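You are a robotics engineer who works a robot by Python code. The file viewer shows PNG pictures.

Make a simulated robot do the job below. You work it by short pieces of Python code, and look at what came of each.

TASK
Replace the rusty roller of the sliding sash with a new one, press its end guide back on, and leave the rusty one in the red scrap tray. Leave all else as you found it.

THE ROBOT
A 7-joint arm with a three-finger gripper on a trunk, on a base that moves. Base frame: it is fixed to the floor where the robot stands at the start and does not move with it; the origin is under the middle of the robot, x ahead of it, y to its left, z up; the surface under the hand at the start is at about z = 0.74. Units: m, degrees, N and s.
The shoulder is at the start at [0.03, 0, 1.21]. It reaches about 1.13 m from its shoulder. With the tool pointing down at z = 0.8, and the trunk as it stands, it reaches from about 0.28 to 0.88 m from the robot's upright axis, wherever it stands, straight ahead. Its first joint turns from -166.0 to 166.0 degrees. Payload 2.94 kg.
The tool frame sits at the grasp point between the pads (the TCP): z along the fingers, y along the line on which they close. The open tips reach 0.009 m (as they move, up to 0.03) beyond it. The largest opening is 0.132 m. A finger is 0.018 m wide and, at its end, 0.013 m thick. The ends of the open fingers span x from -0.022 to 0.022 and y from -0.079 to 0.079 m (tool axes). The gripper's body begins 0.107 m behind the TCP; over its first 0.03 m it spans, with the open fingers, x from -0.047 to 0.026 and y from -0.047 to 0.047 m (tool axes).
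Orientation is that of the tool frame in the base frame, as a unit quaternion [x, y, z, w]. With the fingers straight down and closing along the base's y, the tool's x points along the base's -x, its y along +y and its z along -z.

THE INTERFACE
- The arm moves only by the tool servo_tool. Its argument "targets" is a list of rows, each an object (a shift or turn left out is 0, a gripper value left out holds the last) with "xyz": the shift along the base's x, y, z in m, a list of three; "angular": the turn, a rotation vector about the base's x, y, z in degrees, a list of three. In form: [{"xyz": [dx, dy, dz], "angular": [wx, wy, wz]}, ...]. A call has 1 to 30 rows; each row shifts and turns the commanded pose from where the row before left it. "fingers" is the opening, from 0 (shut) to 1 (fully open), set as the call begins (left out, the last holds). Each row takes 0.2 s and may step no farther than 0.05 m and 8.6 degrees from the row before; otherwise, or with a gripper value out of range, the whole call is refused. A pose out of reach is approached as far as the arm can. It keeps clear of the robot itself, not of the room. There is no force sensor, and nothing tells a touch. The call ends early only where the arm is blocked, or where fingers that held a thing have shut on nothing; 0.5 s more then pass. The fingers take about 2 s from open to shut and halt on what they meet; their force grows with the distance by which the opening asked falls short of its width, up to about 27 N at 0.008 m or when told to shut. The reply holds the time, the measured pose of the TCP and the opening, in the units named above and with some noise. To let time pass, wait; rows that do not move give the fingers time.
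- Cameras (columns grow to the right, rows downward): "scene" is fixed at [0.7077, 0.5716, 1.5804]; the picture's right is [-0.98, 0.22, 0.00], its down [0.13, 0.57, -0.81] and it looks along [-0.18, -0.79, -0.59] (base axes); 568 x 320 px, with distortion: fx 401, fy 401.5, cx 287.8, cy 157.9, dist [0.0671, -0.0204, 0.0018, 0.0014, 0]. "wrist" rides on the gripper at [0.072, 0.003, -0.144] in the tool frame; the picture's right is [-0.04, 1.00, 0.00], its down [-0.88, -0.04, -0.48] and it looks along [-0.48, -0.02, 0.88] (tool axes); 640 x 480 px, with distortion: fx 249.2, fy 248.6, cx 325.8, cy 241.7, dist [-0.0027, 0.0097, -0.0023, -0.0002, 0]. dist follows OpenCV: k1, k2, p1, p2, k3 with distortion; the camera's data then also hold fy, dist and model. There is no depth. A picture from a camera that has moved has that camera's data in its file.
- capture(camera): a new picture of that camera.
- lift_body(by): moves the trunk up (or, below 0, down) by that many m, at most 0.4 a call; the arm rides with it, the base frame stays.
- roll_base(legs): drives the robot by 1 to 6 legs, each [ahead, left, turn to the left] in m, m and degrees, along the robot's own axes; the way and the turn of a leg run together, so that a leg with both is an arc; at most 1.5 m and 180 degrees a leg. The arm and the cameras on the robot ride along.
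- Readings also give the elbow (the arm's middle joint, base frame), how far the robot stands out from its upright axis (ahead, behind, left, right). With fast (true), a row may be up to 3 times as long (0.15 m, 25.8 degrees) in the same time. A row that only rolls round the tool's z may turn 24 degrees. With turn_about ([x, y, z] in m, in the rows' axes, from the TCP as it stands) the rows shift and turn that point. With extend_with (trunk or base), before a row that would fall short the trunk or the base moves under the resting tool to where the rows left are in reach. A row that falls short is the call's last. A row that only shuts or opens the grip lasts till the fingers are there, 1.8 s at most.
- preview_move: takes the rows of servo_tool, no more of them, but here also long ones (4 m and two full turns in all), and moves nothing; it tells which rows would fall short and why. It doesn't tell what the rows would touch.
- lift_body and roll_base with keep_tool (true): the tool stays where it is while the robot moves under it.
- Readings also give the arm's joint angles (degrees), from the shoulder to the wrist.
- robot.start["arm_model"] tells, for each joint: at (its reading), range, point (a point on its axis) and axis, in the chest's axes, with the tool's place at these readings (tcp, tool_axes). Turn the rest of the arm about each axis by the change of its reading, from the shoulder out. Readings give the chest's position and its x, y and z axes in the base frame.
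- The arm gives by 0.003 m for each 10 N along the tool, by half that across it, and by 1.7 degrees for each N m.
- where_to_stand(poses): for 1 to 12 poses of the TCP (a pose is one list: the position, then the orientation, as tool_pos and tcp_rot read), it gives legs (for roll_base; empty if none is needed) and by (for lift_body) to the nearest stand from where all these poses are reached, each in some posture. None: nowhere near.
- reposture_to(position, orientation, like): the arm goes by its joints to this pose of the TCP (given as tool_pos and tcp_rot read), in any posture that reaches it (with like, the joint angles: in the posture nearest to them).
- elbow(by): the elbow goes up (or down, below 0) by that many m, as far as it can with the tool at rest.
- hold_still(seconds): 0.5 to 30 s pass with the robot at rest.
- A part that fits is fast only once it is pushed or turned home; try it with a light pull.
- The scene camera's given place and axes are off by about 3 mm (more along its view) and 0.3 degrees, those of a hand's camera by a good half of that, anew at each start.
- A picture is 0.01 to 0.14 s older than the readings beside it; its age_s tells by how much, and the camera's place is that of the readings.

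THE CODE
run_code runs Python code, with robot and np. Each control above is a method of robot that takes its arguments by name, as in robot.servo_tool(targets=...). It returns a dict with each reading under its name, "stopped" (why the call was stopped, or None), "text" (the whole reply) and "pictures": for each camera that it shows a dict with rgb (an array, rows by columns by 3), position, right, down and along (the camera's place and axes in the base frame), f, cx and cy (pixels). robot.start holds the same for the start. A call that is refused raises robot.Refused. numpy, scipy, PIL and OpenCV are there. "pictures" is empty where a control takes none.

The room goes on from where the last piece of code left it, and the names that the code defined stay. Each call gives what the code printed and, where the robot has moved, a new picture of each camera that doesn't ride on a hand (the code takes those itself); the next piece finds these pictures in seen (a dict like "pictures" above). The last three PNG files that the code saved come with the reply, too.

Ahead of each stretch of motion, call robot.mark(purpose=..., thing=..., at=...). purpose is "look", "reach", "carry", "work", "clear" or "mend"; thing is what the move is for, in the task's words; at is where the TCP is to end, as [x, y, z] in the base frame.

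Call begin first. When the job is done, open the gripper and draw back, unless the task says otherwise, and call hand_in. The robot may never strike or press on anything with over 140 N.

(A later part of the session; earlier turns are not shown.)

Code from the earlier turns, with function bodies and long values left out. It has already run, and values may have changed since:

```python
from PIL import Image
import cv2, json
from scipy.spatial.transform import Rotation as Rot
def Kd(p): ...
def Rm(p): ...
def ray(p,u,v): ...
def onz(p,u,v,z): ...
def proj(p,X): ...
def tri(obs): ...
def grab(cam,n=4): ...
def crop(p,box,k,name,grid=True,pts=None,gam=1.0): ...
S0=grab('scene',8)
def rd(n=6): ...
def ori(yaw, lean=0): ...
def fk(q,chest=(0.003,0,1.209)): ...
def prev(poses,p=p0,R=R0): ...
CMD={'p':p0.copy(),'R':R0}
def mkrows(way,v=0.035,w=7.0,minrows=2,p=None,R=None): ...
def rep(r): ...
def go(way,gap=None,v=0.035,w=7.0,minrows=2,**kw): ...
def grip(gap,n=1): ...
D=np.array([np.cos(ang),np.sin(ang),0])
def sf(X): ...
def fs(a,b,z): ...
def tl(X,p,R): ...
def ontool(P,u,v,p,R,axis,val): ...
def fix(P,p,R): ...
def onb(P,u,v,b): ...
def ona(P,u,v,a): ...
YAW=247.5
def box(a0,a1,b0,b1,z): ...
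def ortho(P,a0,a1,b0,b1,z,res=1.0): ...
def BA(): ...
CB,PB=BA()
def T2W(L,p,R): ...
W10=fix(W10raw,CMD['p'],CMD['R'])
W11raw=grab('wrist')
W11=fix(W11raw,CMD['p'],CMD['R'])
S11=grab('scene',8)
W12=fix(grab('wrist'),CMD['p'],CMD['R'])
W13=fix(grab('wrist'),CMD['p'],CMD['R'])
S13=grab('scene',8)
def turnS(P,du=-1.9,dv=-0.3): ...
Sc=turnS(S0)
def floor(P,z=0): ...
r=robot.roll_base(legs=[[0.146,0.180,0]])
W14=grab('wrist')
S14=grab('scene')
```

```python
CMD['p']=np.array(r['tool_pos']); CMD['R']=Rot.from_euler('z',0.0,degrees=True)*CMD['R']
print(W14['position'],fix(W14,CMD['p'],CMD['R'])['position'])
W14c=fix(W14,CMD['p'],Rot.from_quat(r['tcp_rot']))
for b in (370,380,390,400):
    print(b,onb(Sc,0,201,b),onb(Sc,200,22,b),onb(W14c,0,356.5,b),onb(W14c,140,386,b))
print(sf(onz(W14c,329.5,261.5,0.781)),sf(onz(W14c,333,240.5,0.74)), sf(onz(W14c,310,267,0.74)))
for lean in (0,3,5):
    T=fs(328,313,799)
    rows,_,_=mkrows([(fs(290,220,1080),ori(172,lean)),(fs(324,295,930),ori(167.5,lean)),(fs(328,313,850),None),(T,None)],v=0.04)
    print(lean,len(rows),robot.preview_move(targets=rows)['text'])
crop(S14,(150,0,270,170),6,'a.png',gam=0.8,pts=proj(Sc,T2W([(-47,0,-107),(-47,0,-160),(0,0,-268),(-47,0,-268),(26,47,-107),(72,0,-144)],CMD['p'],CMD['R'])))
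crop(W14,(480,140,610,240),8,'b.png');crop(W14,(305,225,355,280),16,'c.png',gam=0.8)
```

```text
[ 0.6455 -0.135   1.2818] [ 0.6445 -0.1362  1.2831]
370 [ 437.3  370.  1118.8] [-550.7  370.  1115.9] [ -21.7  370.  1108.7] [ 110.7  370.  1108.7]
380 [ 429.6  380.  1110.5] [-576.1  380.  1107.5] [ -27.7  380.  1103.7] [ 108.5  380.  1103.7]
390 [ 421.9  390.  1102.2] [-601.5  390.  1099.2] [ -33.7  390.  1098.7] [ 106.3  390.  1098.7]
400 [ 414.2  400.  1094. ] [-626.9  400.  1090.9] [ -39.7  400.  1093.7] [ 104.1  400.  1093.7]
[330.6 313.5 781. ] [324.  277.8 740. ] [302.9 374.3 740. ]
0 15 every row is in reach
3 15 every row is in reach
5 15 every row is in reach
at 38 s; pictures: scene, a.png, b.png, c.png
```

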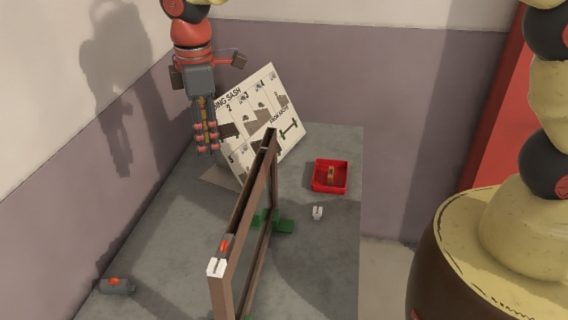

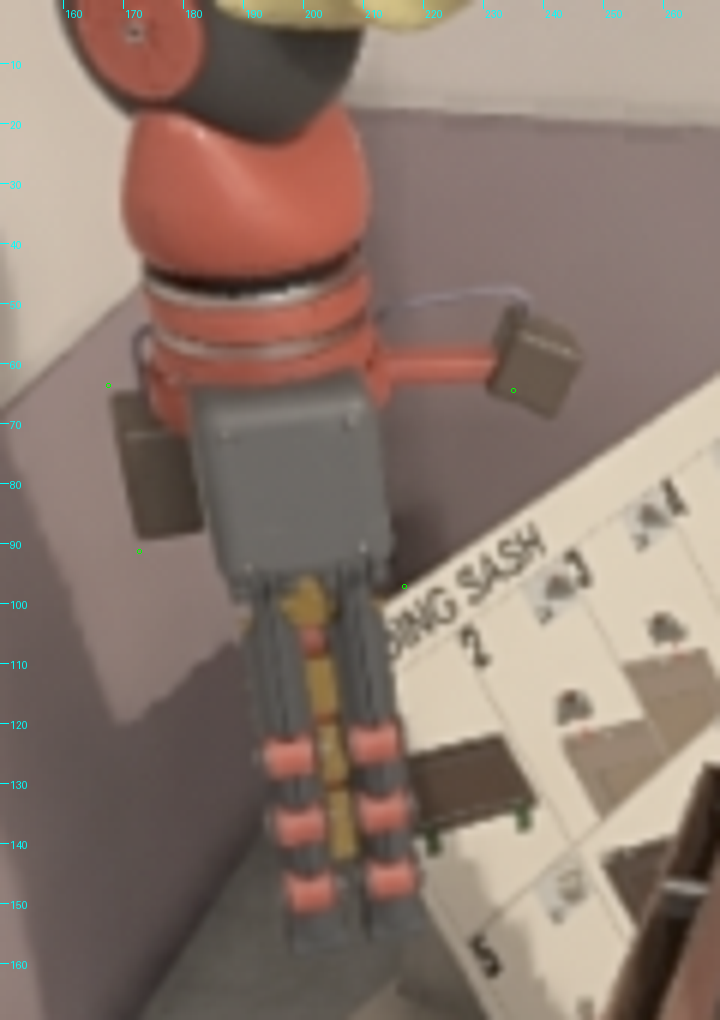

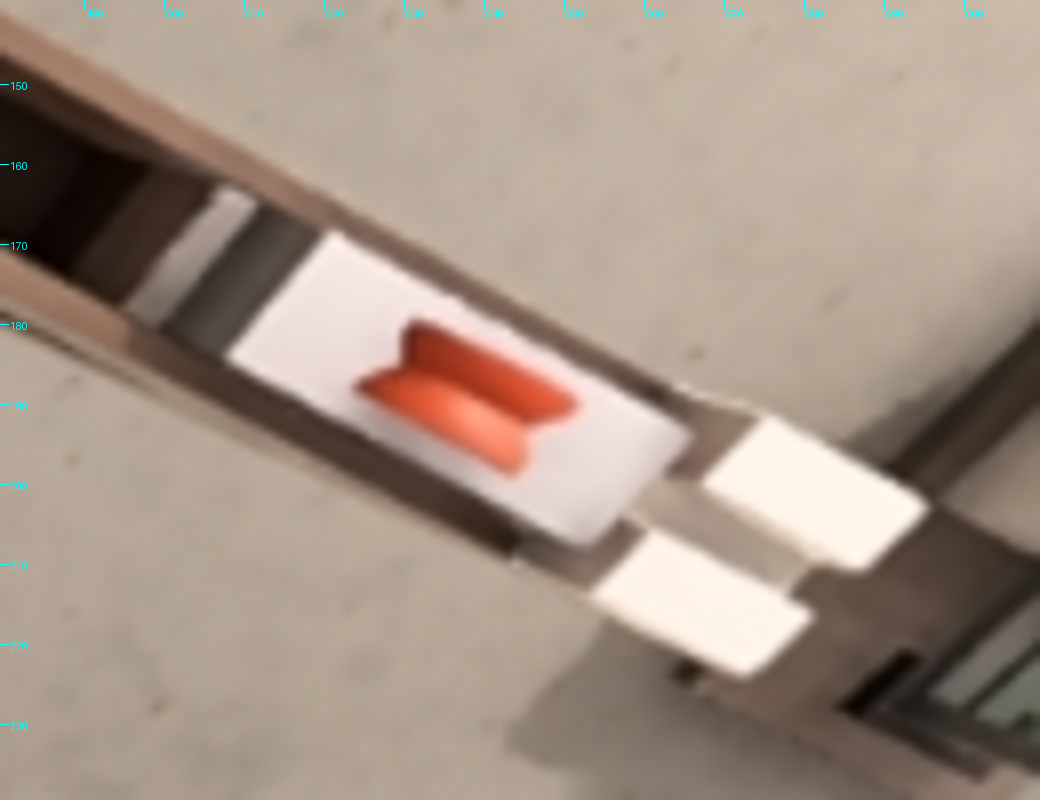

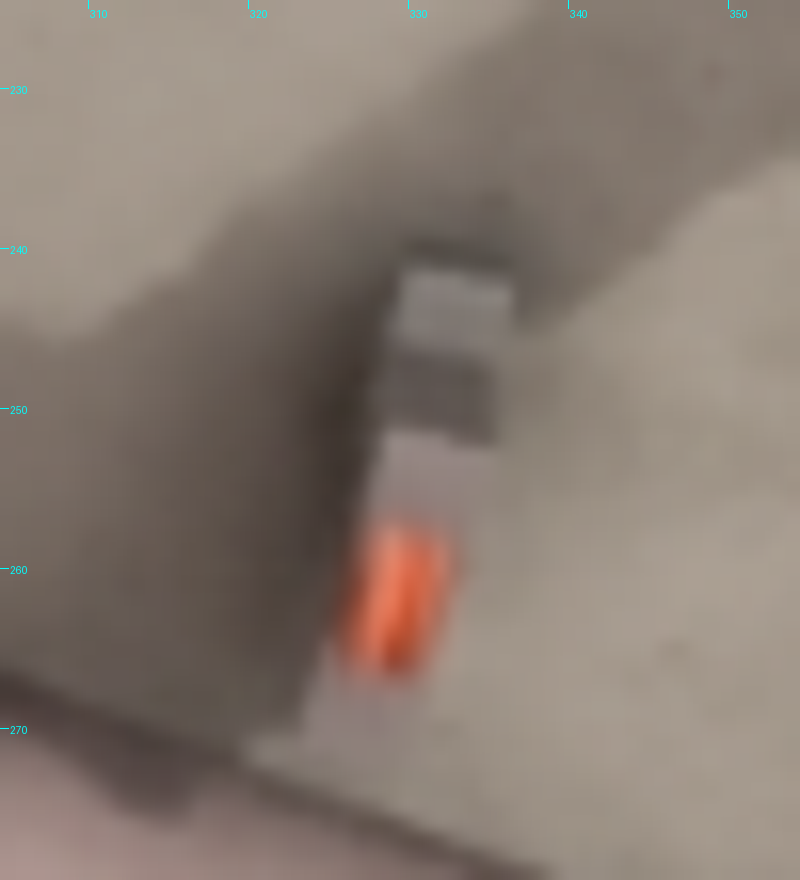

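```python
robot.mark(purpose='reach',thing='new roller',at=list(map(float,fs(330,314,799))))
r=go([(fs(292,225,1080),ori(173)),(fs(325,295,935),ori(167.5)),(fs(329,311,838),None)],v=0.035)
print(r['text'])
W15raw=grab('wrist');W15=fix(W15raw,CMD['p'],CMD['R']);S15=grab('scene')
print(W15['position'],W15raw['position'])
crop(W15,(280,130,380,270),8,'b.png',gam=0.75);crop(W15,(0,0,640,480),2,'c.png',gam=0.8)
```

```text
t 42.2 pos [0.9652, -0.1149, 0.8378] err mm [-1.1 -0.  -0.2] rot err [0.02 0.23 0.1 ] gap 0.0451 stopped None
time: 42.2
tool_pos: [0.9652, -0.1149, 0.8378]
tcp_rot: [0.108, 0.994, 0.0, -0.002]
finger_gap: 0.0451
joint angles: [20.4, 76.1, 7.5, 31.0, -0.1, 65.1, -7.9]
elbow: [0.5891, 0.0228, 1.2469]
joints allow a turn about the tool's z of: [180.0, -160.0]
trunk travel left (down, up): [-0.273, 0.267]
robot x, y, heading: [0.1376, 0.1747, 0.1]
stands out: [0.88, 0.302, 0.271, 0.348]
chest position: [0.1531, 0.1749, 1.2091]
chest axes: [[1.0, 0.0005, -0.007], [-0.0004, 1.0, 0.0015], [0.007, -0.0015, 1.0]]
[ 0.8959 -0.0976  0.982 ] [ 0.8945 -0.0977  0.9811]
at 42 s; pictures: scene, b.png, c.png
```

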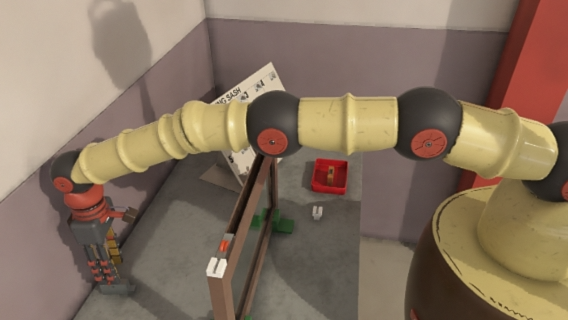

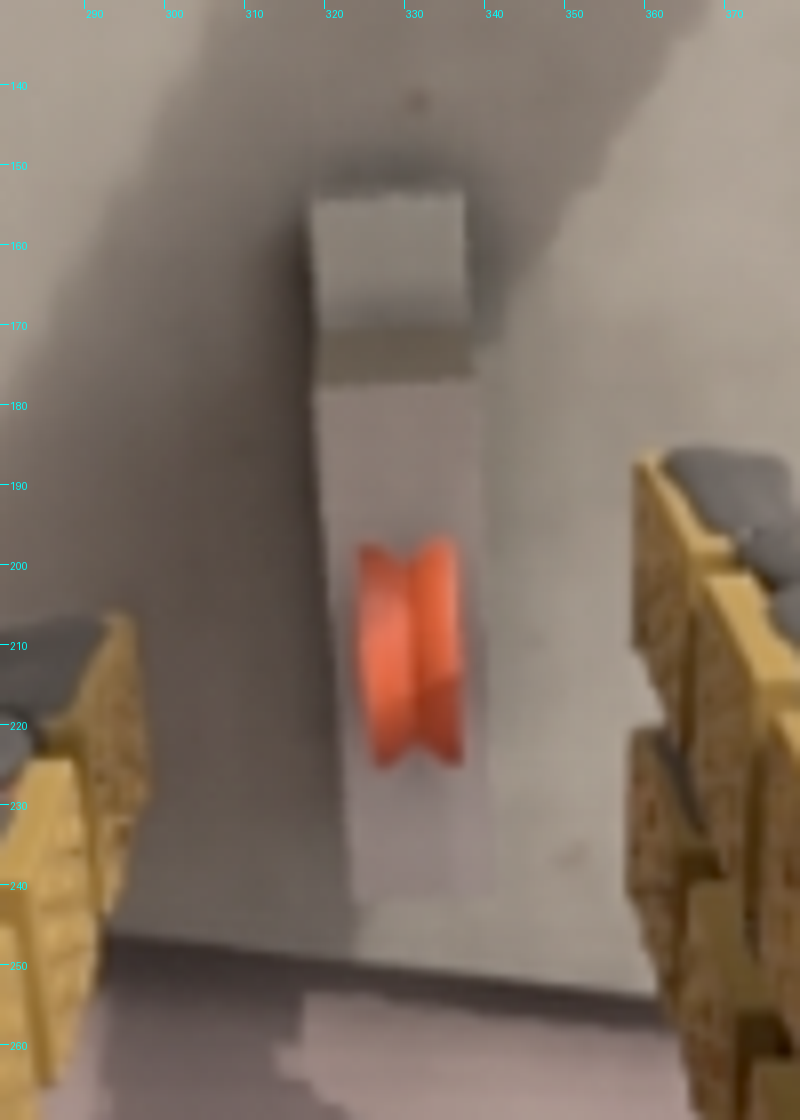

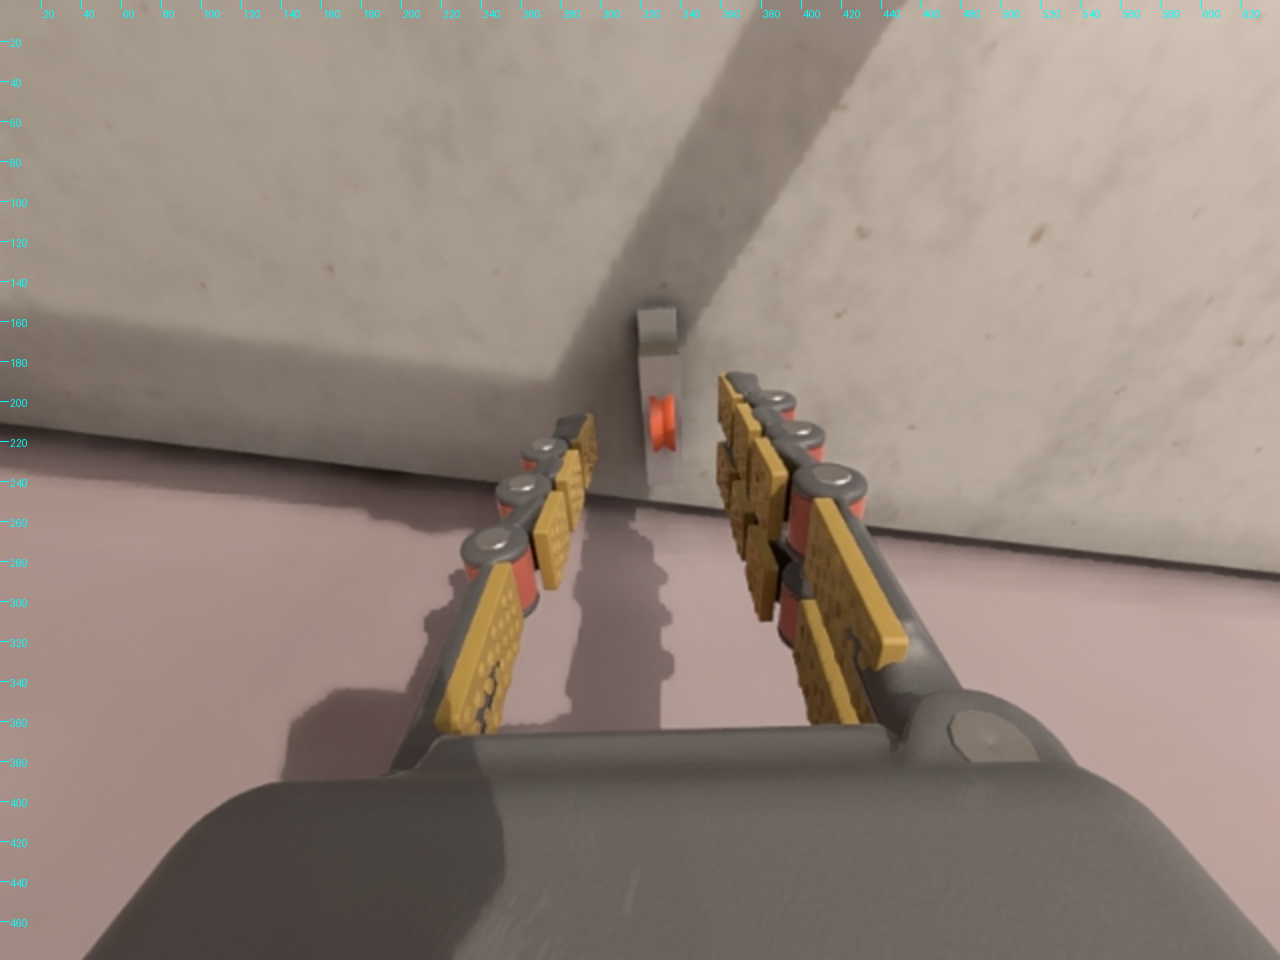

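```python
TF=fix(W15,[0,0,0],Rot.identity())
def tz(u,v,z): return ontool(TF,u,v,np.zeros(3),Rot.identity(),2,z/1000)
for z in (17,19,21): print('ref',z,[tz(*uv,z) for uv in [(312.7,180.3),(338.5,179.3),(339.3,256.7),(318.3,257.4)]],[tz(*uv,z+26) for uv in [(312.6,151.7),(335.6,150.8),(325,171)]])
for z in (57,60,63): print('new',z,[tz(*uv,z) for uv in [(318.6,177.6),(338.8,176.7),(340.7,241.2),(323.7,241.8)]],[tz(*uv,z+26) for uv in [(318.3,154.2),(337.4,153.3),(328.5,170.2)]])
W15=fix(grab('wrist',12),CMD['p'],CMD['R'])
d=dict(W15);a=W15['rgb'].astype(float);m=a[150:250,310:350].reshape(-1,3);d['rgb']=np.clip(128+(a-m.mean(0))*3,0,255).astype(np.uint8)
crop(d,(300,145,360,255),10,'a.png');crop(W12,(300,145,360,265),9,'b.png',gam=0.7)
```

```text
ref 17 [array([31.1, -8.5, 17. ]), array([31. ,  8.2, 17. ]), array([-27.9,   7.7,  17. ]), array([-27.8,  -8.3,  17. ])] [array([44.8, -8.8, 43. ]), array([44.7,  7.6, 43. ]), array([30.9, -0.6, 43. ])]
ref 19 [array([30.6, -8.6, 19. ]), array([30.5,  8.3, 19. ]), array([-29.2,   7.8,  19. ]), array([-29.1,  -8.4,  19. ])] [array([44.5, -8.9, 45. ]), array([44.4,  7.6, 45. ]), array([30.5, -0.6, 45. ])]
ref 21 [array([30.1, -8.7, 21. ]), array([30. ,  8.4, 21. ]), array([-30.4,   7.8,  21. ]), array([-30.3,  -8.5,  21. ])] [array([44.2, -9. , 47. ]), array([44.1,  7.7, 47. ]), array([30. , -0.6, 47. ])]
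new 57 [array([22.8, -6.1, 57. ]), array([22.8, 10.1, 57. ]), array([-36.2,  10.7,  57. ]), array([-36.1,  -4.8,  57. ])] [array([36.6, -6.2, 83. ]), array([36.7, 10.4, 83. ]), array([22.6,  2.1, 83. ])]
new 60 [array([22. , -6.3, 60. ]), array([22.1, 10.2, 60. ]), array([-37.8,  10.9,  60. ]), array([-37.7,  -4.9,  60. ])] [array([36.2, -6.4, 86. ]), array([36.2, 10.5, 86. ]), array([21.9,  2.1, 86. ])]
new 63 [array([21.3, -6.4, 63. ]), array([21.3, 10.4, 63. ]), array([-39.4,  11. ,  63. ]), array([-39.3,  -5. ,  63. ])] [array([35.7, -6.5, 89. ]), array([35.7, 10.6, 89. ]), array([21.3,  2.1, 89. ])]
at 42 s; pictures: a.png, b.png
```

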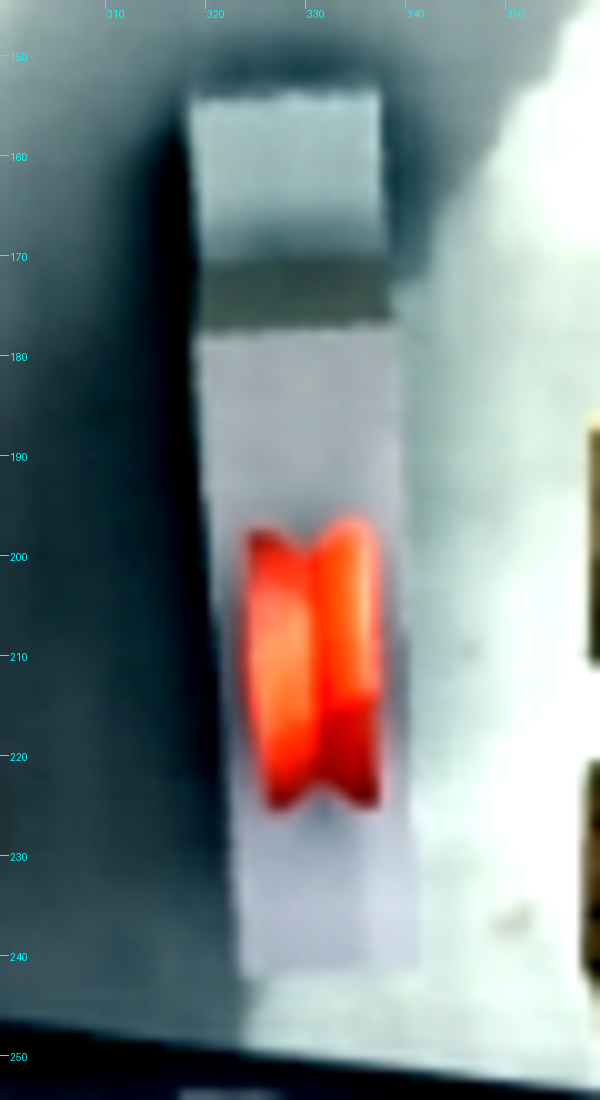

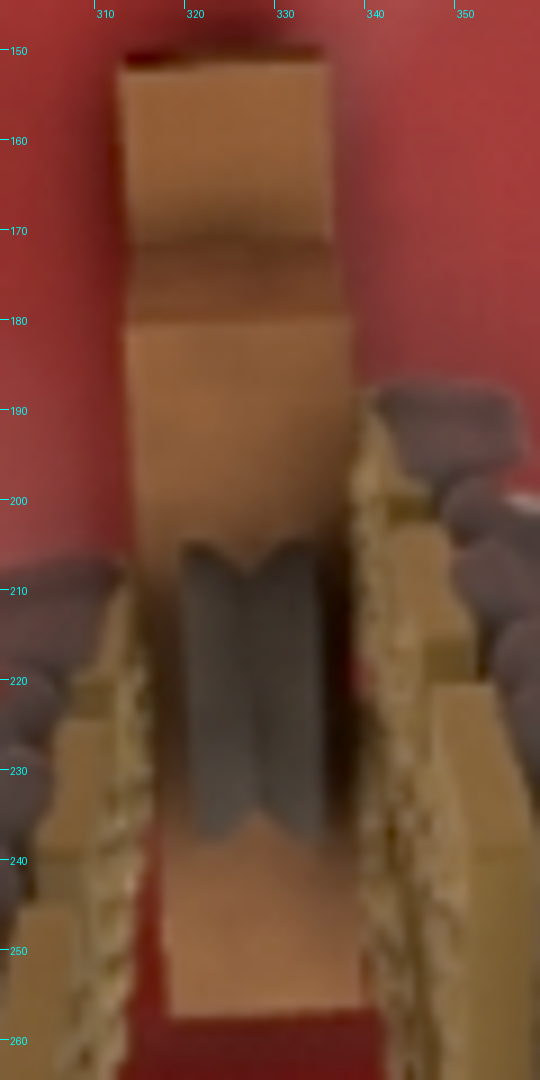

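```python
T=CMD['p']+CMD['R'].apply([-0.007,0.0026,0.0395])
rows,_,_=mkrows([(T,ori(168.6))],v=0.013)
t=robot.preview_move(targets=rows)['text'];print(t)
if 'every row' in t:
    robot.mark(purpose='reach',thing='new roller',at=list(map(float,T)))
    r=go([(T,ori(168.6))],v=0.013)
    print(r['joint angles'],r['elbow'])
    W16=fix(grab('wrist',8),CMD['p'],CMD['R'])
    def enh(P,k=2.5):
        d=dict(P);a=P['rgb'].astype(float);m=a[150:250,310:345].reshape(-1,3);d['rgb']=np.clip(128+(a-m.mean(0))*k,0,255).astype(np.uint8);return d
    REF=[(312.7,180.3),(338.5,179.3),(339.3,256.7),(318.3,257.4),(312.6,151.7),(335.6,150.8)]
    crop(enh(W16),(290,140,370,270),9,'a.png',pts=REF)
```

```text
every row is in reach
t 43.8 pos [0.9749, -0.1147, 0.7975] err mm [ 1.2 -0.8 -1. ] rot err [-0.1   0.13 -0.08] gap 0.0451 stopped None
[20.1, 85.1, 3.4, 24.1, 0.0, 67.1, -8.7] [0.5931, 0.0228, 1.1921]
at 44 s; pictures: scene, a.png
```

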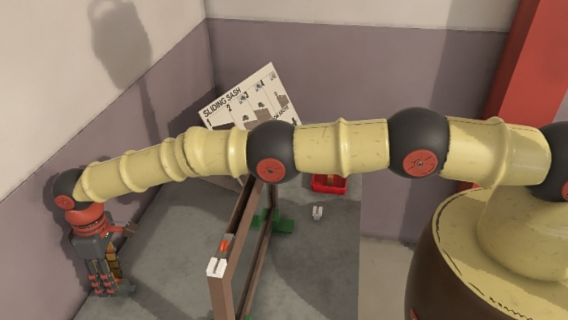

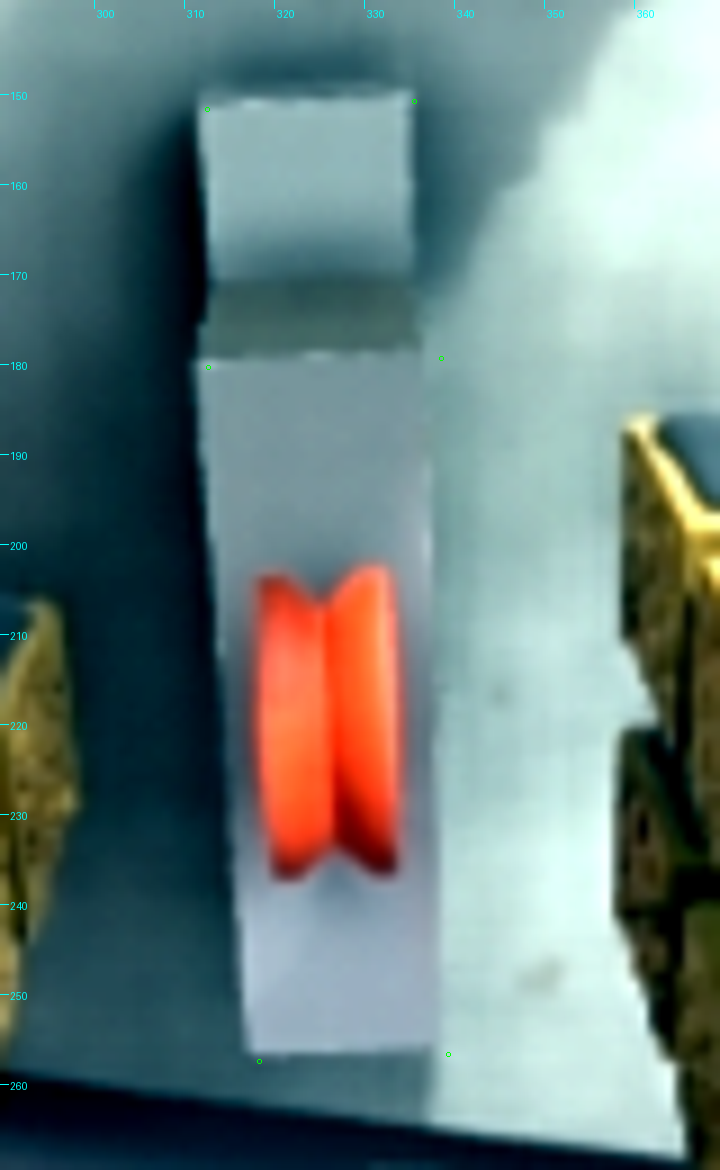

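```python
r=grip(0.0)
W17=fix(grab('wrist',8),CMD['p'],CMD['R'])
crop(enh(W17),(290,140,370,270),7,'a.png',pts=REF)
HOV=np.array([0.5698,-0.2594,1.1003])
print(sf(HOV))
way=[(fs(329,310,850),None),(fs(300,260,1020),ori(180)),(fs(190,140,1130),ori(215)),(fs(70,25,1135),ori(243)),(HOV+[0,0,0.004],ori(YAW-0.2))]
rows,_,_=mkrows(way,v=0.035);print(len(rows),robot.preview_move(targets=rows)['text'])
```

```text
t 45.8 pos [0.974, -0.114, 0.7991] err mm [ 0.3 -0.1  0.6] rot err [-0.35 -0.08 -0.08] gap 0.0168 stopped None
[  45.4   -1.5 1100.3]
23 every row is in reach
at 46 s; pictures: scene, a.png
```

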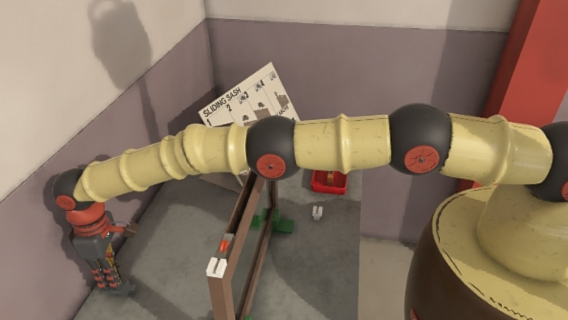

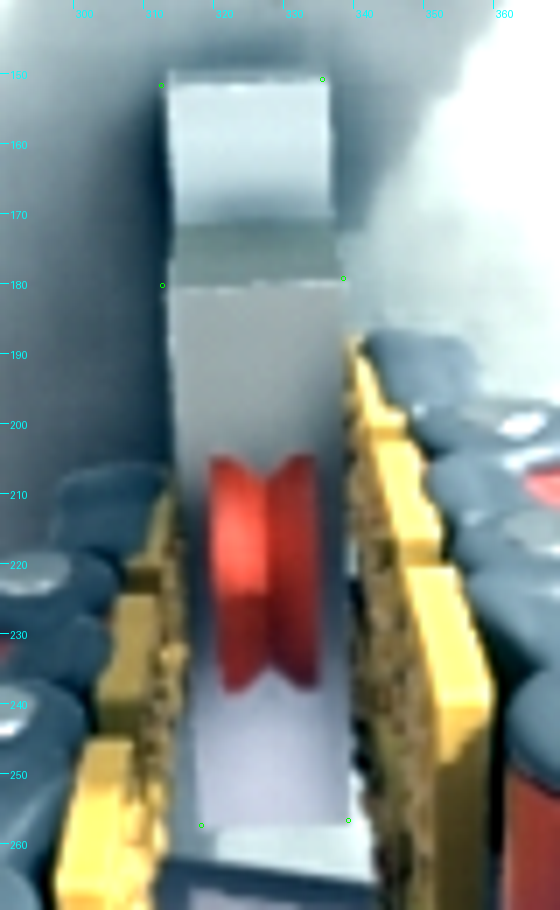

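```python
robot.mark(purpose='carry',thing='new roller',at=list(map(float,HOV)))
way[-1]=(HOV,ori(YAW-0.2))
r=go(way,v=0.035)
W18raw=grab('wrist',8);W18=fix(W18raw,CMD['p'],CMD['R']);S18=grab('scene',8)
print(W18raw['position'],W11raw['position'],r['joint angles'])
def side(Ps,box,k,name,gam=0.75,pts=None):
    ims=[]
    for P in Ps: crop(P,box,k,'/tmp/t.bmp',gam=gam,pts=pts); ims.append(np.array(Image.open('/tmp/t.bmp')))
    Image.fromarray(np.hstack(ims)).save(name)
side([W11,W18],(280,105,380,275),7,'a.png');side([W11,W18],(290,250,370,370),7,'b.png');side([S11,S18],(245,105,290,160),14,'c.png')
```

```text
t 51.5 pos [0.5715, -0.2585, 1.1011] err mm [1.7 0.9 0.8] rot err [-0.19 -0.13 -0.4 ] gap 0.0168 stopped None
[ 0.5397 -0.3248  1.2444] [ 0.5388 -0.3262  1.2449] [47.9, 13.4, 25.0, 86.9, 0.1, 54.3, -114.8]
at 52 s; pictures: scene, a.png, b.png, c.png
```

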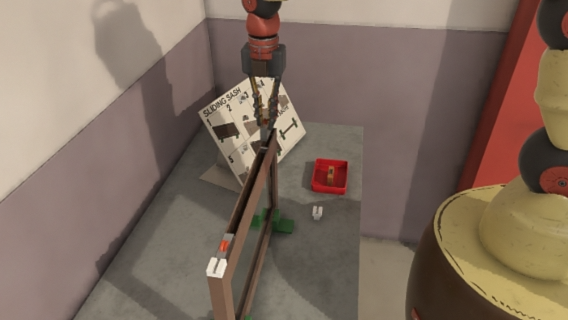

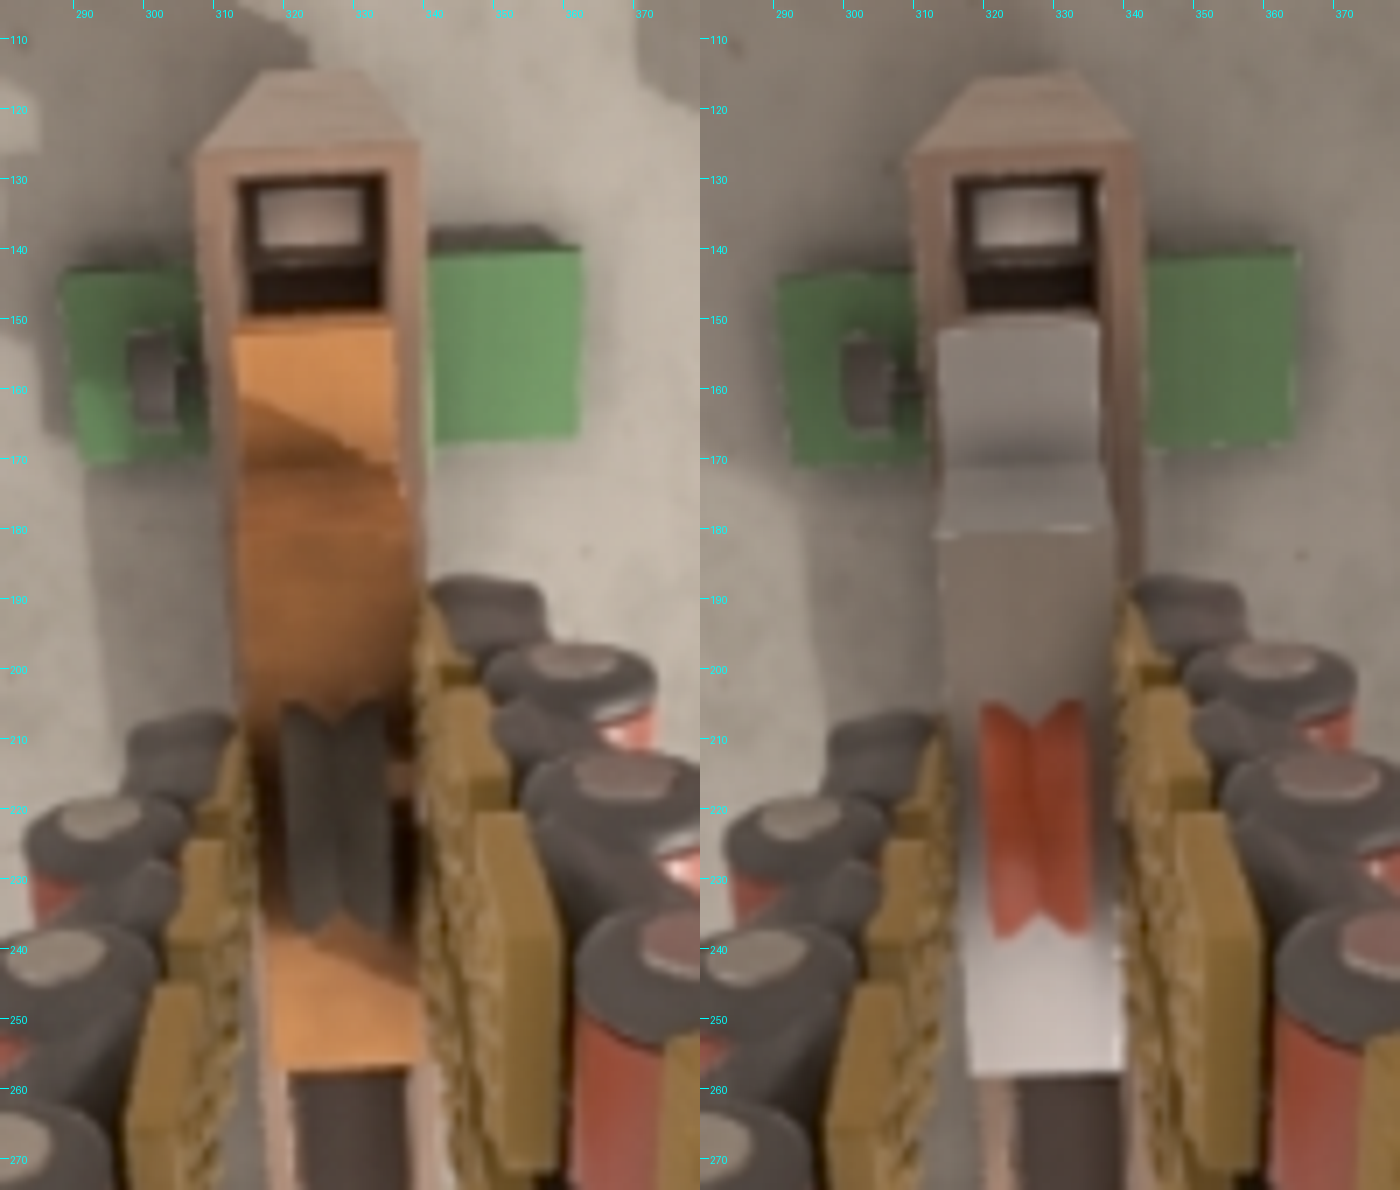

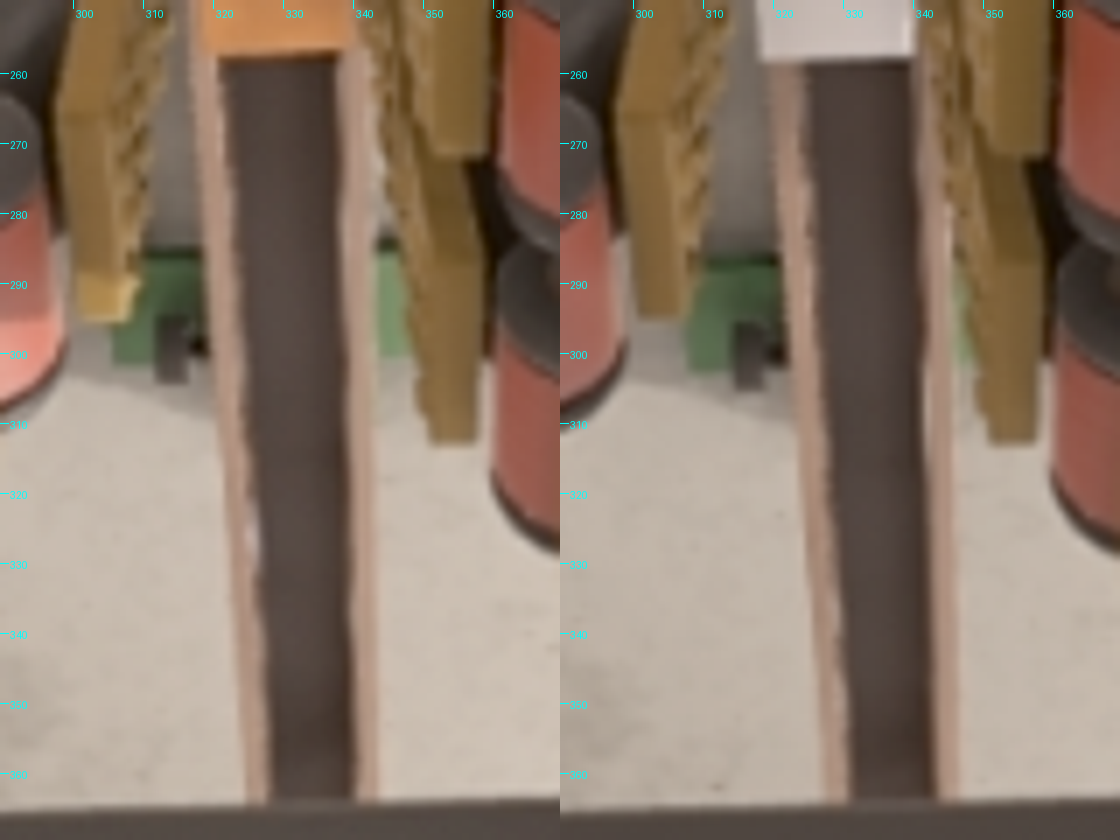

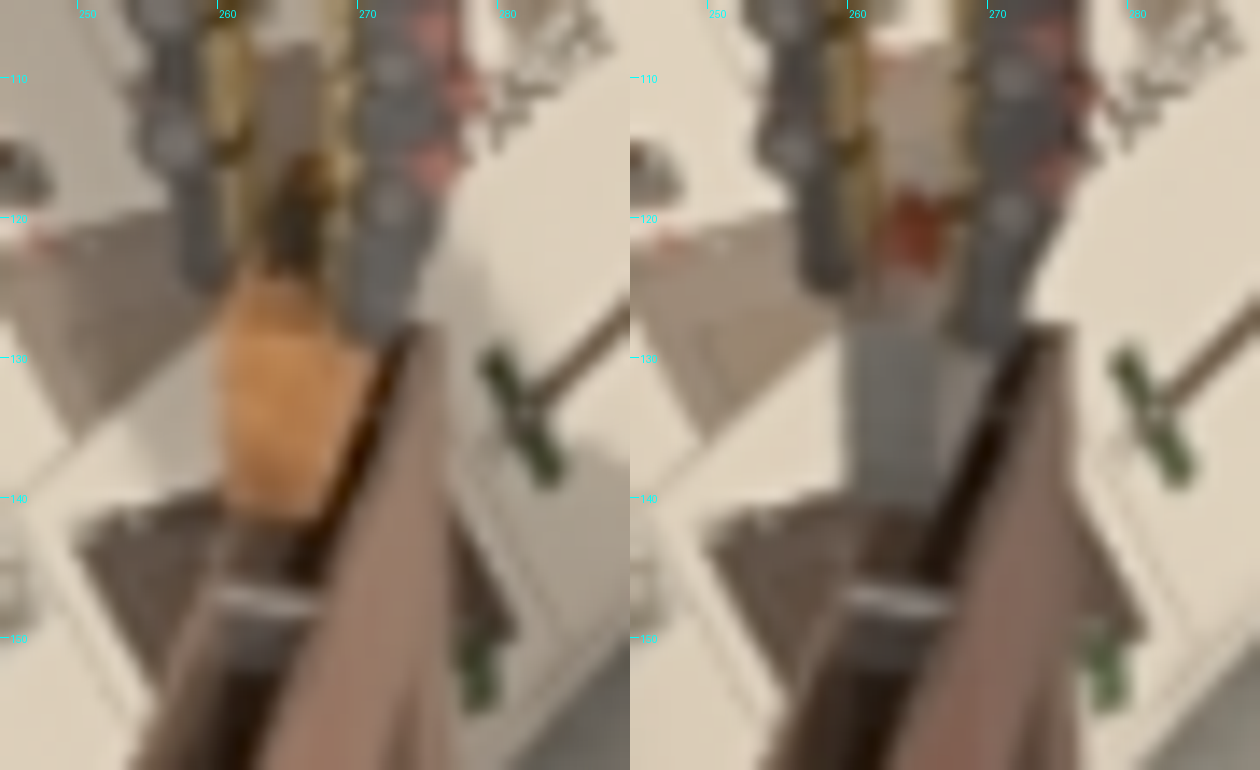

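```python
from scipy.ndimage import map_coordinates, gaussian_filter1d
def eu(P,u,v,hv=2,hw=2.0):
    us=np.arange(u-hw-2,u+hw+2,0.05); a=P['rgb'].astype(float)
    pr=np.array([np.mean([map_coordinates(a[...,c],[0*us+vv,us],order=3) for vv in range(int(v-hv),int(v+hv+1))],0) for c in range(3)])
    g=np.linalg.norm(gaussian_filter1d(pr,10,axis=1,order=1),axis=0); m=abs(us-u)<=hw; return round(us[m][g[m].argmax()],2)
def ev(P,u,v,hu=3,hw=2.0):
    Q={'rgb':P['rgb'].transpose(1,0,2)}; return eu(Q,v,u,hu,hw)
def mid(P,ul,ur,v,z,hv=2):
    a,b=eu(P,ul,v,hv),eu(P,ur,v,hv); A,B=tz(a,v,z),tz(b,v,z); return dict(u=(float(a),float(b)),x=round(float(A[0]+B[0])/2,1),y=round(float(A[1]+B[1])/2,2),w=round(float(B[1]-A[1]),2))
print('W10 rail',mid(W10,303,343,137,29.5),'roller tab',mid(W11,313,336,158,45),'top',mid(W11,318,339,252,19))
print('W11',mid(W11,307.5,339.5,133,70),mid(W11,321.5,337.5,265,70,4),mid(W11,323.3,343,345,70,8))
print('W18',mid(W18,309.8,342.3,133,70),mid(W18,310.5,342.7,150,70),mid(W18,324,340,265,70,4),mid(W18,325.5,345.5,345,70,8))
print('W18 roller',mid(W18,313.5,336.5,158,45),mid(W18,313.3,338.5,184,19),mid(W18,318,339.5,252,19))
for n,P in(('10',W10),('11',W11),('18',W18)):
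    z=29.5 if n=='10' else 70
    v0=ev(P,325,135 if n=='10' else 129.3);v1=ev(P,325,151.2,hw=1);v2=ev(P,328,257.5);v3=ev(P,326,180,hw=1.2)
    print(n,v0,v1,v3,v2,tz(325,v0,z),tz(325,v1,45),tz(326,v3,19),tz(328,v2,19))
```

```text
W10 rail {'u': (302.75, 342.1), 'x': 55.5, 'y': -1.15, 'w': 25.3} roller tab {'u': (313.3, 336.05), 'x': 39.8, 'y': -0.4, 'w': 16.6} top {'u': (316.4, 340.6), 'x': -24.6, 'y': -0.4, 'w': 18.4}
W11 {'u': (307.45, 339.3), 'x': 54.5, 'y': -0.85, 'w': 25.1} {'u': (321.5, 337.75), 'x': -70.6, 'y': -0.45, 'w': 16.7} {'u': (323.3, 341.0), 'x': -192.0, 'y': -1.65, 'w': 22.3}
W18 {'u': (309.5, 342.7), 'x': 54.3, 'y': 1.3, 'w': 26.2} {'u': (310.5, 343.55), 'x': 41.6, 'y': 1.5, 'w': 26.8} {'u': (324.35, 341.0), 'x': -70.7, 'y': 2.65, 'w': 17.1} {'u': (325.85, 343.5), 'x': -192.2, 'y': 1.55, 'w': 22.3}
W18 roller {'u': (313.45, 336.55), 'x': 39.8, 'y': -0.2, 'w': 16.8} {'u': (313.45, 338.9), 'x': 27.8, 'y': 0.1, 'w': 16.8} {'u': (317.65, 340.2), 'x': -24.6, 'y': -0.05, 'w': 17.1}
10 134.7 150.25 180.15 257.3 [56.8  0.6 29.5] [45.1  0.  45. ] [30.3  0.1 19. ] [-29.3  -0.9  19. ]
11 129.35 150.2 180.75 257.3 [57.   0.5 70. ] [45.2  0.1 45. ] [29.9  0.1 19. ] [-29.3  -0.9  19. ]
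18 131.3 150.2 180.5 257.85 [55.6  0.5 70. ] [45.2  0.1 45. ] [30.1  0.1 19. ] [-29.8  -1.   19. ]
at 52 s; pictures: none, as the robot has not moved
```

```python
T=CMD['p']+CMD['R'].apply([0,0.0020,0.010]); Q=Rot.from_rotvec(D*0.2+np.array([0,0,0.3]),degrees=True)*CMD['R']
robot.mark(purpose='carry',thing='new roller',at=list(map(float,T)))
r=go([(T,Q)],v=0.007)
W19=fix(grab('wrist',8),CMD['p'],CMD['R'])
side([W10,W19],(280,105,380,275),7,'a.png')
print(mid(W19,306.5,340.5,135,60),mid(W19,307.3,341,148,60),mid(W19,321.3,338,265,60,4),mid(W19,323,342,345,60,8))
print('roller',mid(W19,313.5,336.5,158,45),mid(W19,318,339.5,252,19))
```

```text
t 52.4 pos [0.5684, -0.2596, 1.0907] err mm [ 0.4 -1.   0.4] rot err [-0.08 -0.19 -0.19] gap 0.0168 stopped None
{'u': (305.45, 340.45), 'x': 53.9, 'y': -1.1, 'w': 26.4} {'u': (306.25, 341.45), 'x': 44.6, 'y': -0.9, 'w': 27.2} {'u': (319.65, 337.85), 'x': -63.9, 'y': -1.2, 'w': 17.8} {'u': (324.95, 340.0), 'x': -179.7, 'y': -1.1, 'w': 18.0}
roller {'u': (313.1, 336.6), 'x': 39.8, 'y': -0.3, 'w': 17.2} {'u': (317.65, 339.8), 'x': -24.6, 'y': -0.2, 'w': 16.8}
at 52 s; pictures: scene, a.png
```

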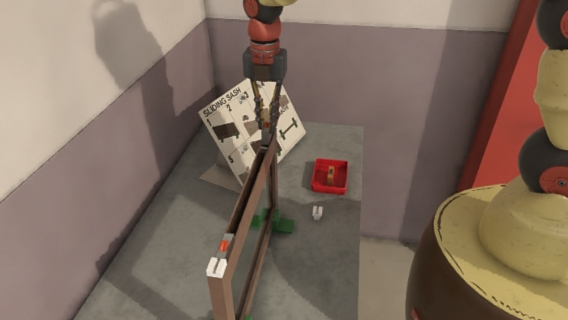

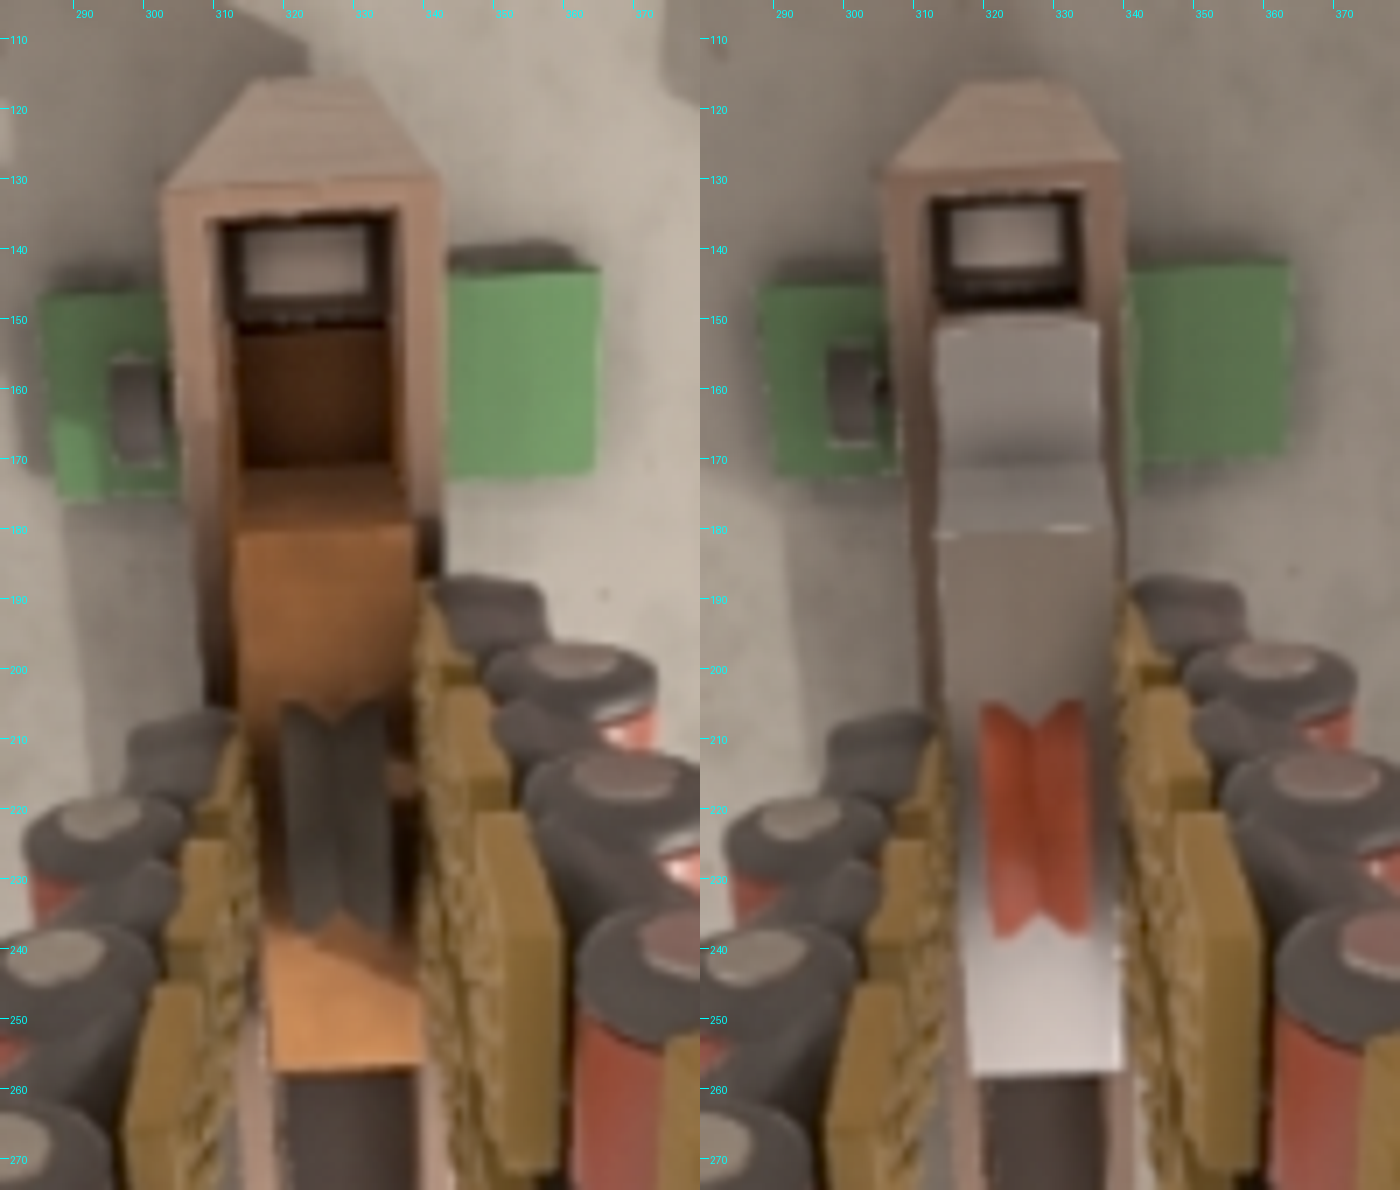

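```python
def steps(L,gap=None):
    rows=[]
    for d in L:
        w=CMD['R'].apply([d[0]/1000,d[1]/1000,0]); w[2]=-d[2]/1000
        rows.append({'xyz':[float(a) for a in w]}); CMD['p']=CMD['p']+w
    kw={} if gap is None else {'fingers':gap/0.132}
    r=robot.servo_tool(targets=rows,**kw); rep(r)
    if r['stopped']: print(r['text'])
    return r
robot.mark(purpose='work',thing='new roller',at=[0.569,-0.2595,1.060])
r=steps([(-0.3,-0.4,1.5),(0,0,2.5),(0,0,3),(0,0,3)])
W20=fix(grab('wrist',8),CMD['p'],CMD['R']);S20=grab('scene',8)
side([W10,W20],(280,105,380,275),7,'a.png');side([S18,S20],(245,105,290,160),14,'c.png')
print(mid(W20,305,341,135,50),mid(W20,320,338.5,265,50,4))
```

```text
t 53.6 pos [0.57, -0.2593, 1.0813] err mm [ 1.6 -0.8  1. ] rot err [-0.08 -0.19 -0.19] gap 0.0168 stopped None
{'u': (305.85, 341.25), 'x': 54.8, 'y': -0.6, 'w': 25.4} {'u': (319.65, 338.2), 'x': -57.2, 'y': -0.95, 'w': 17.3}
at 54 s; pictures: scene, a.png, c.png
```

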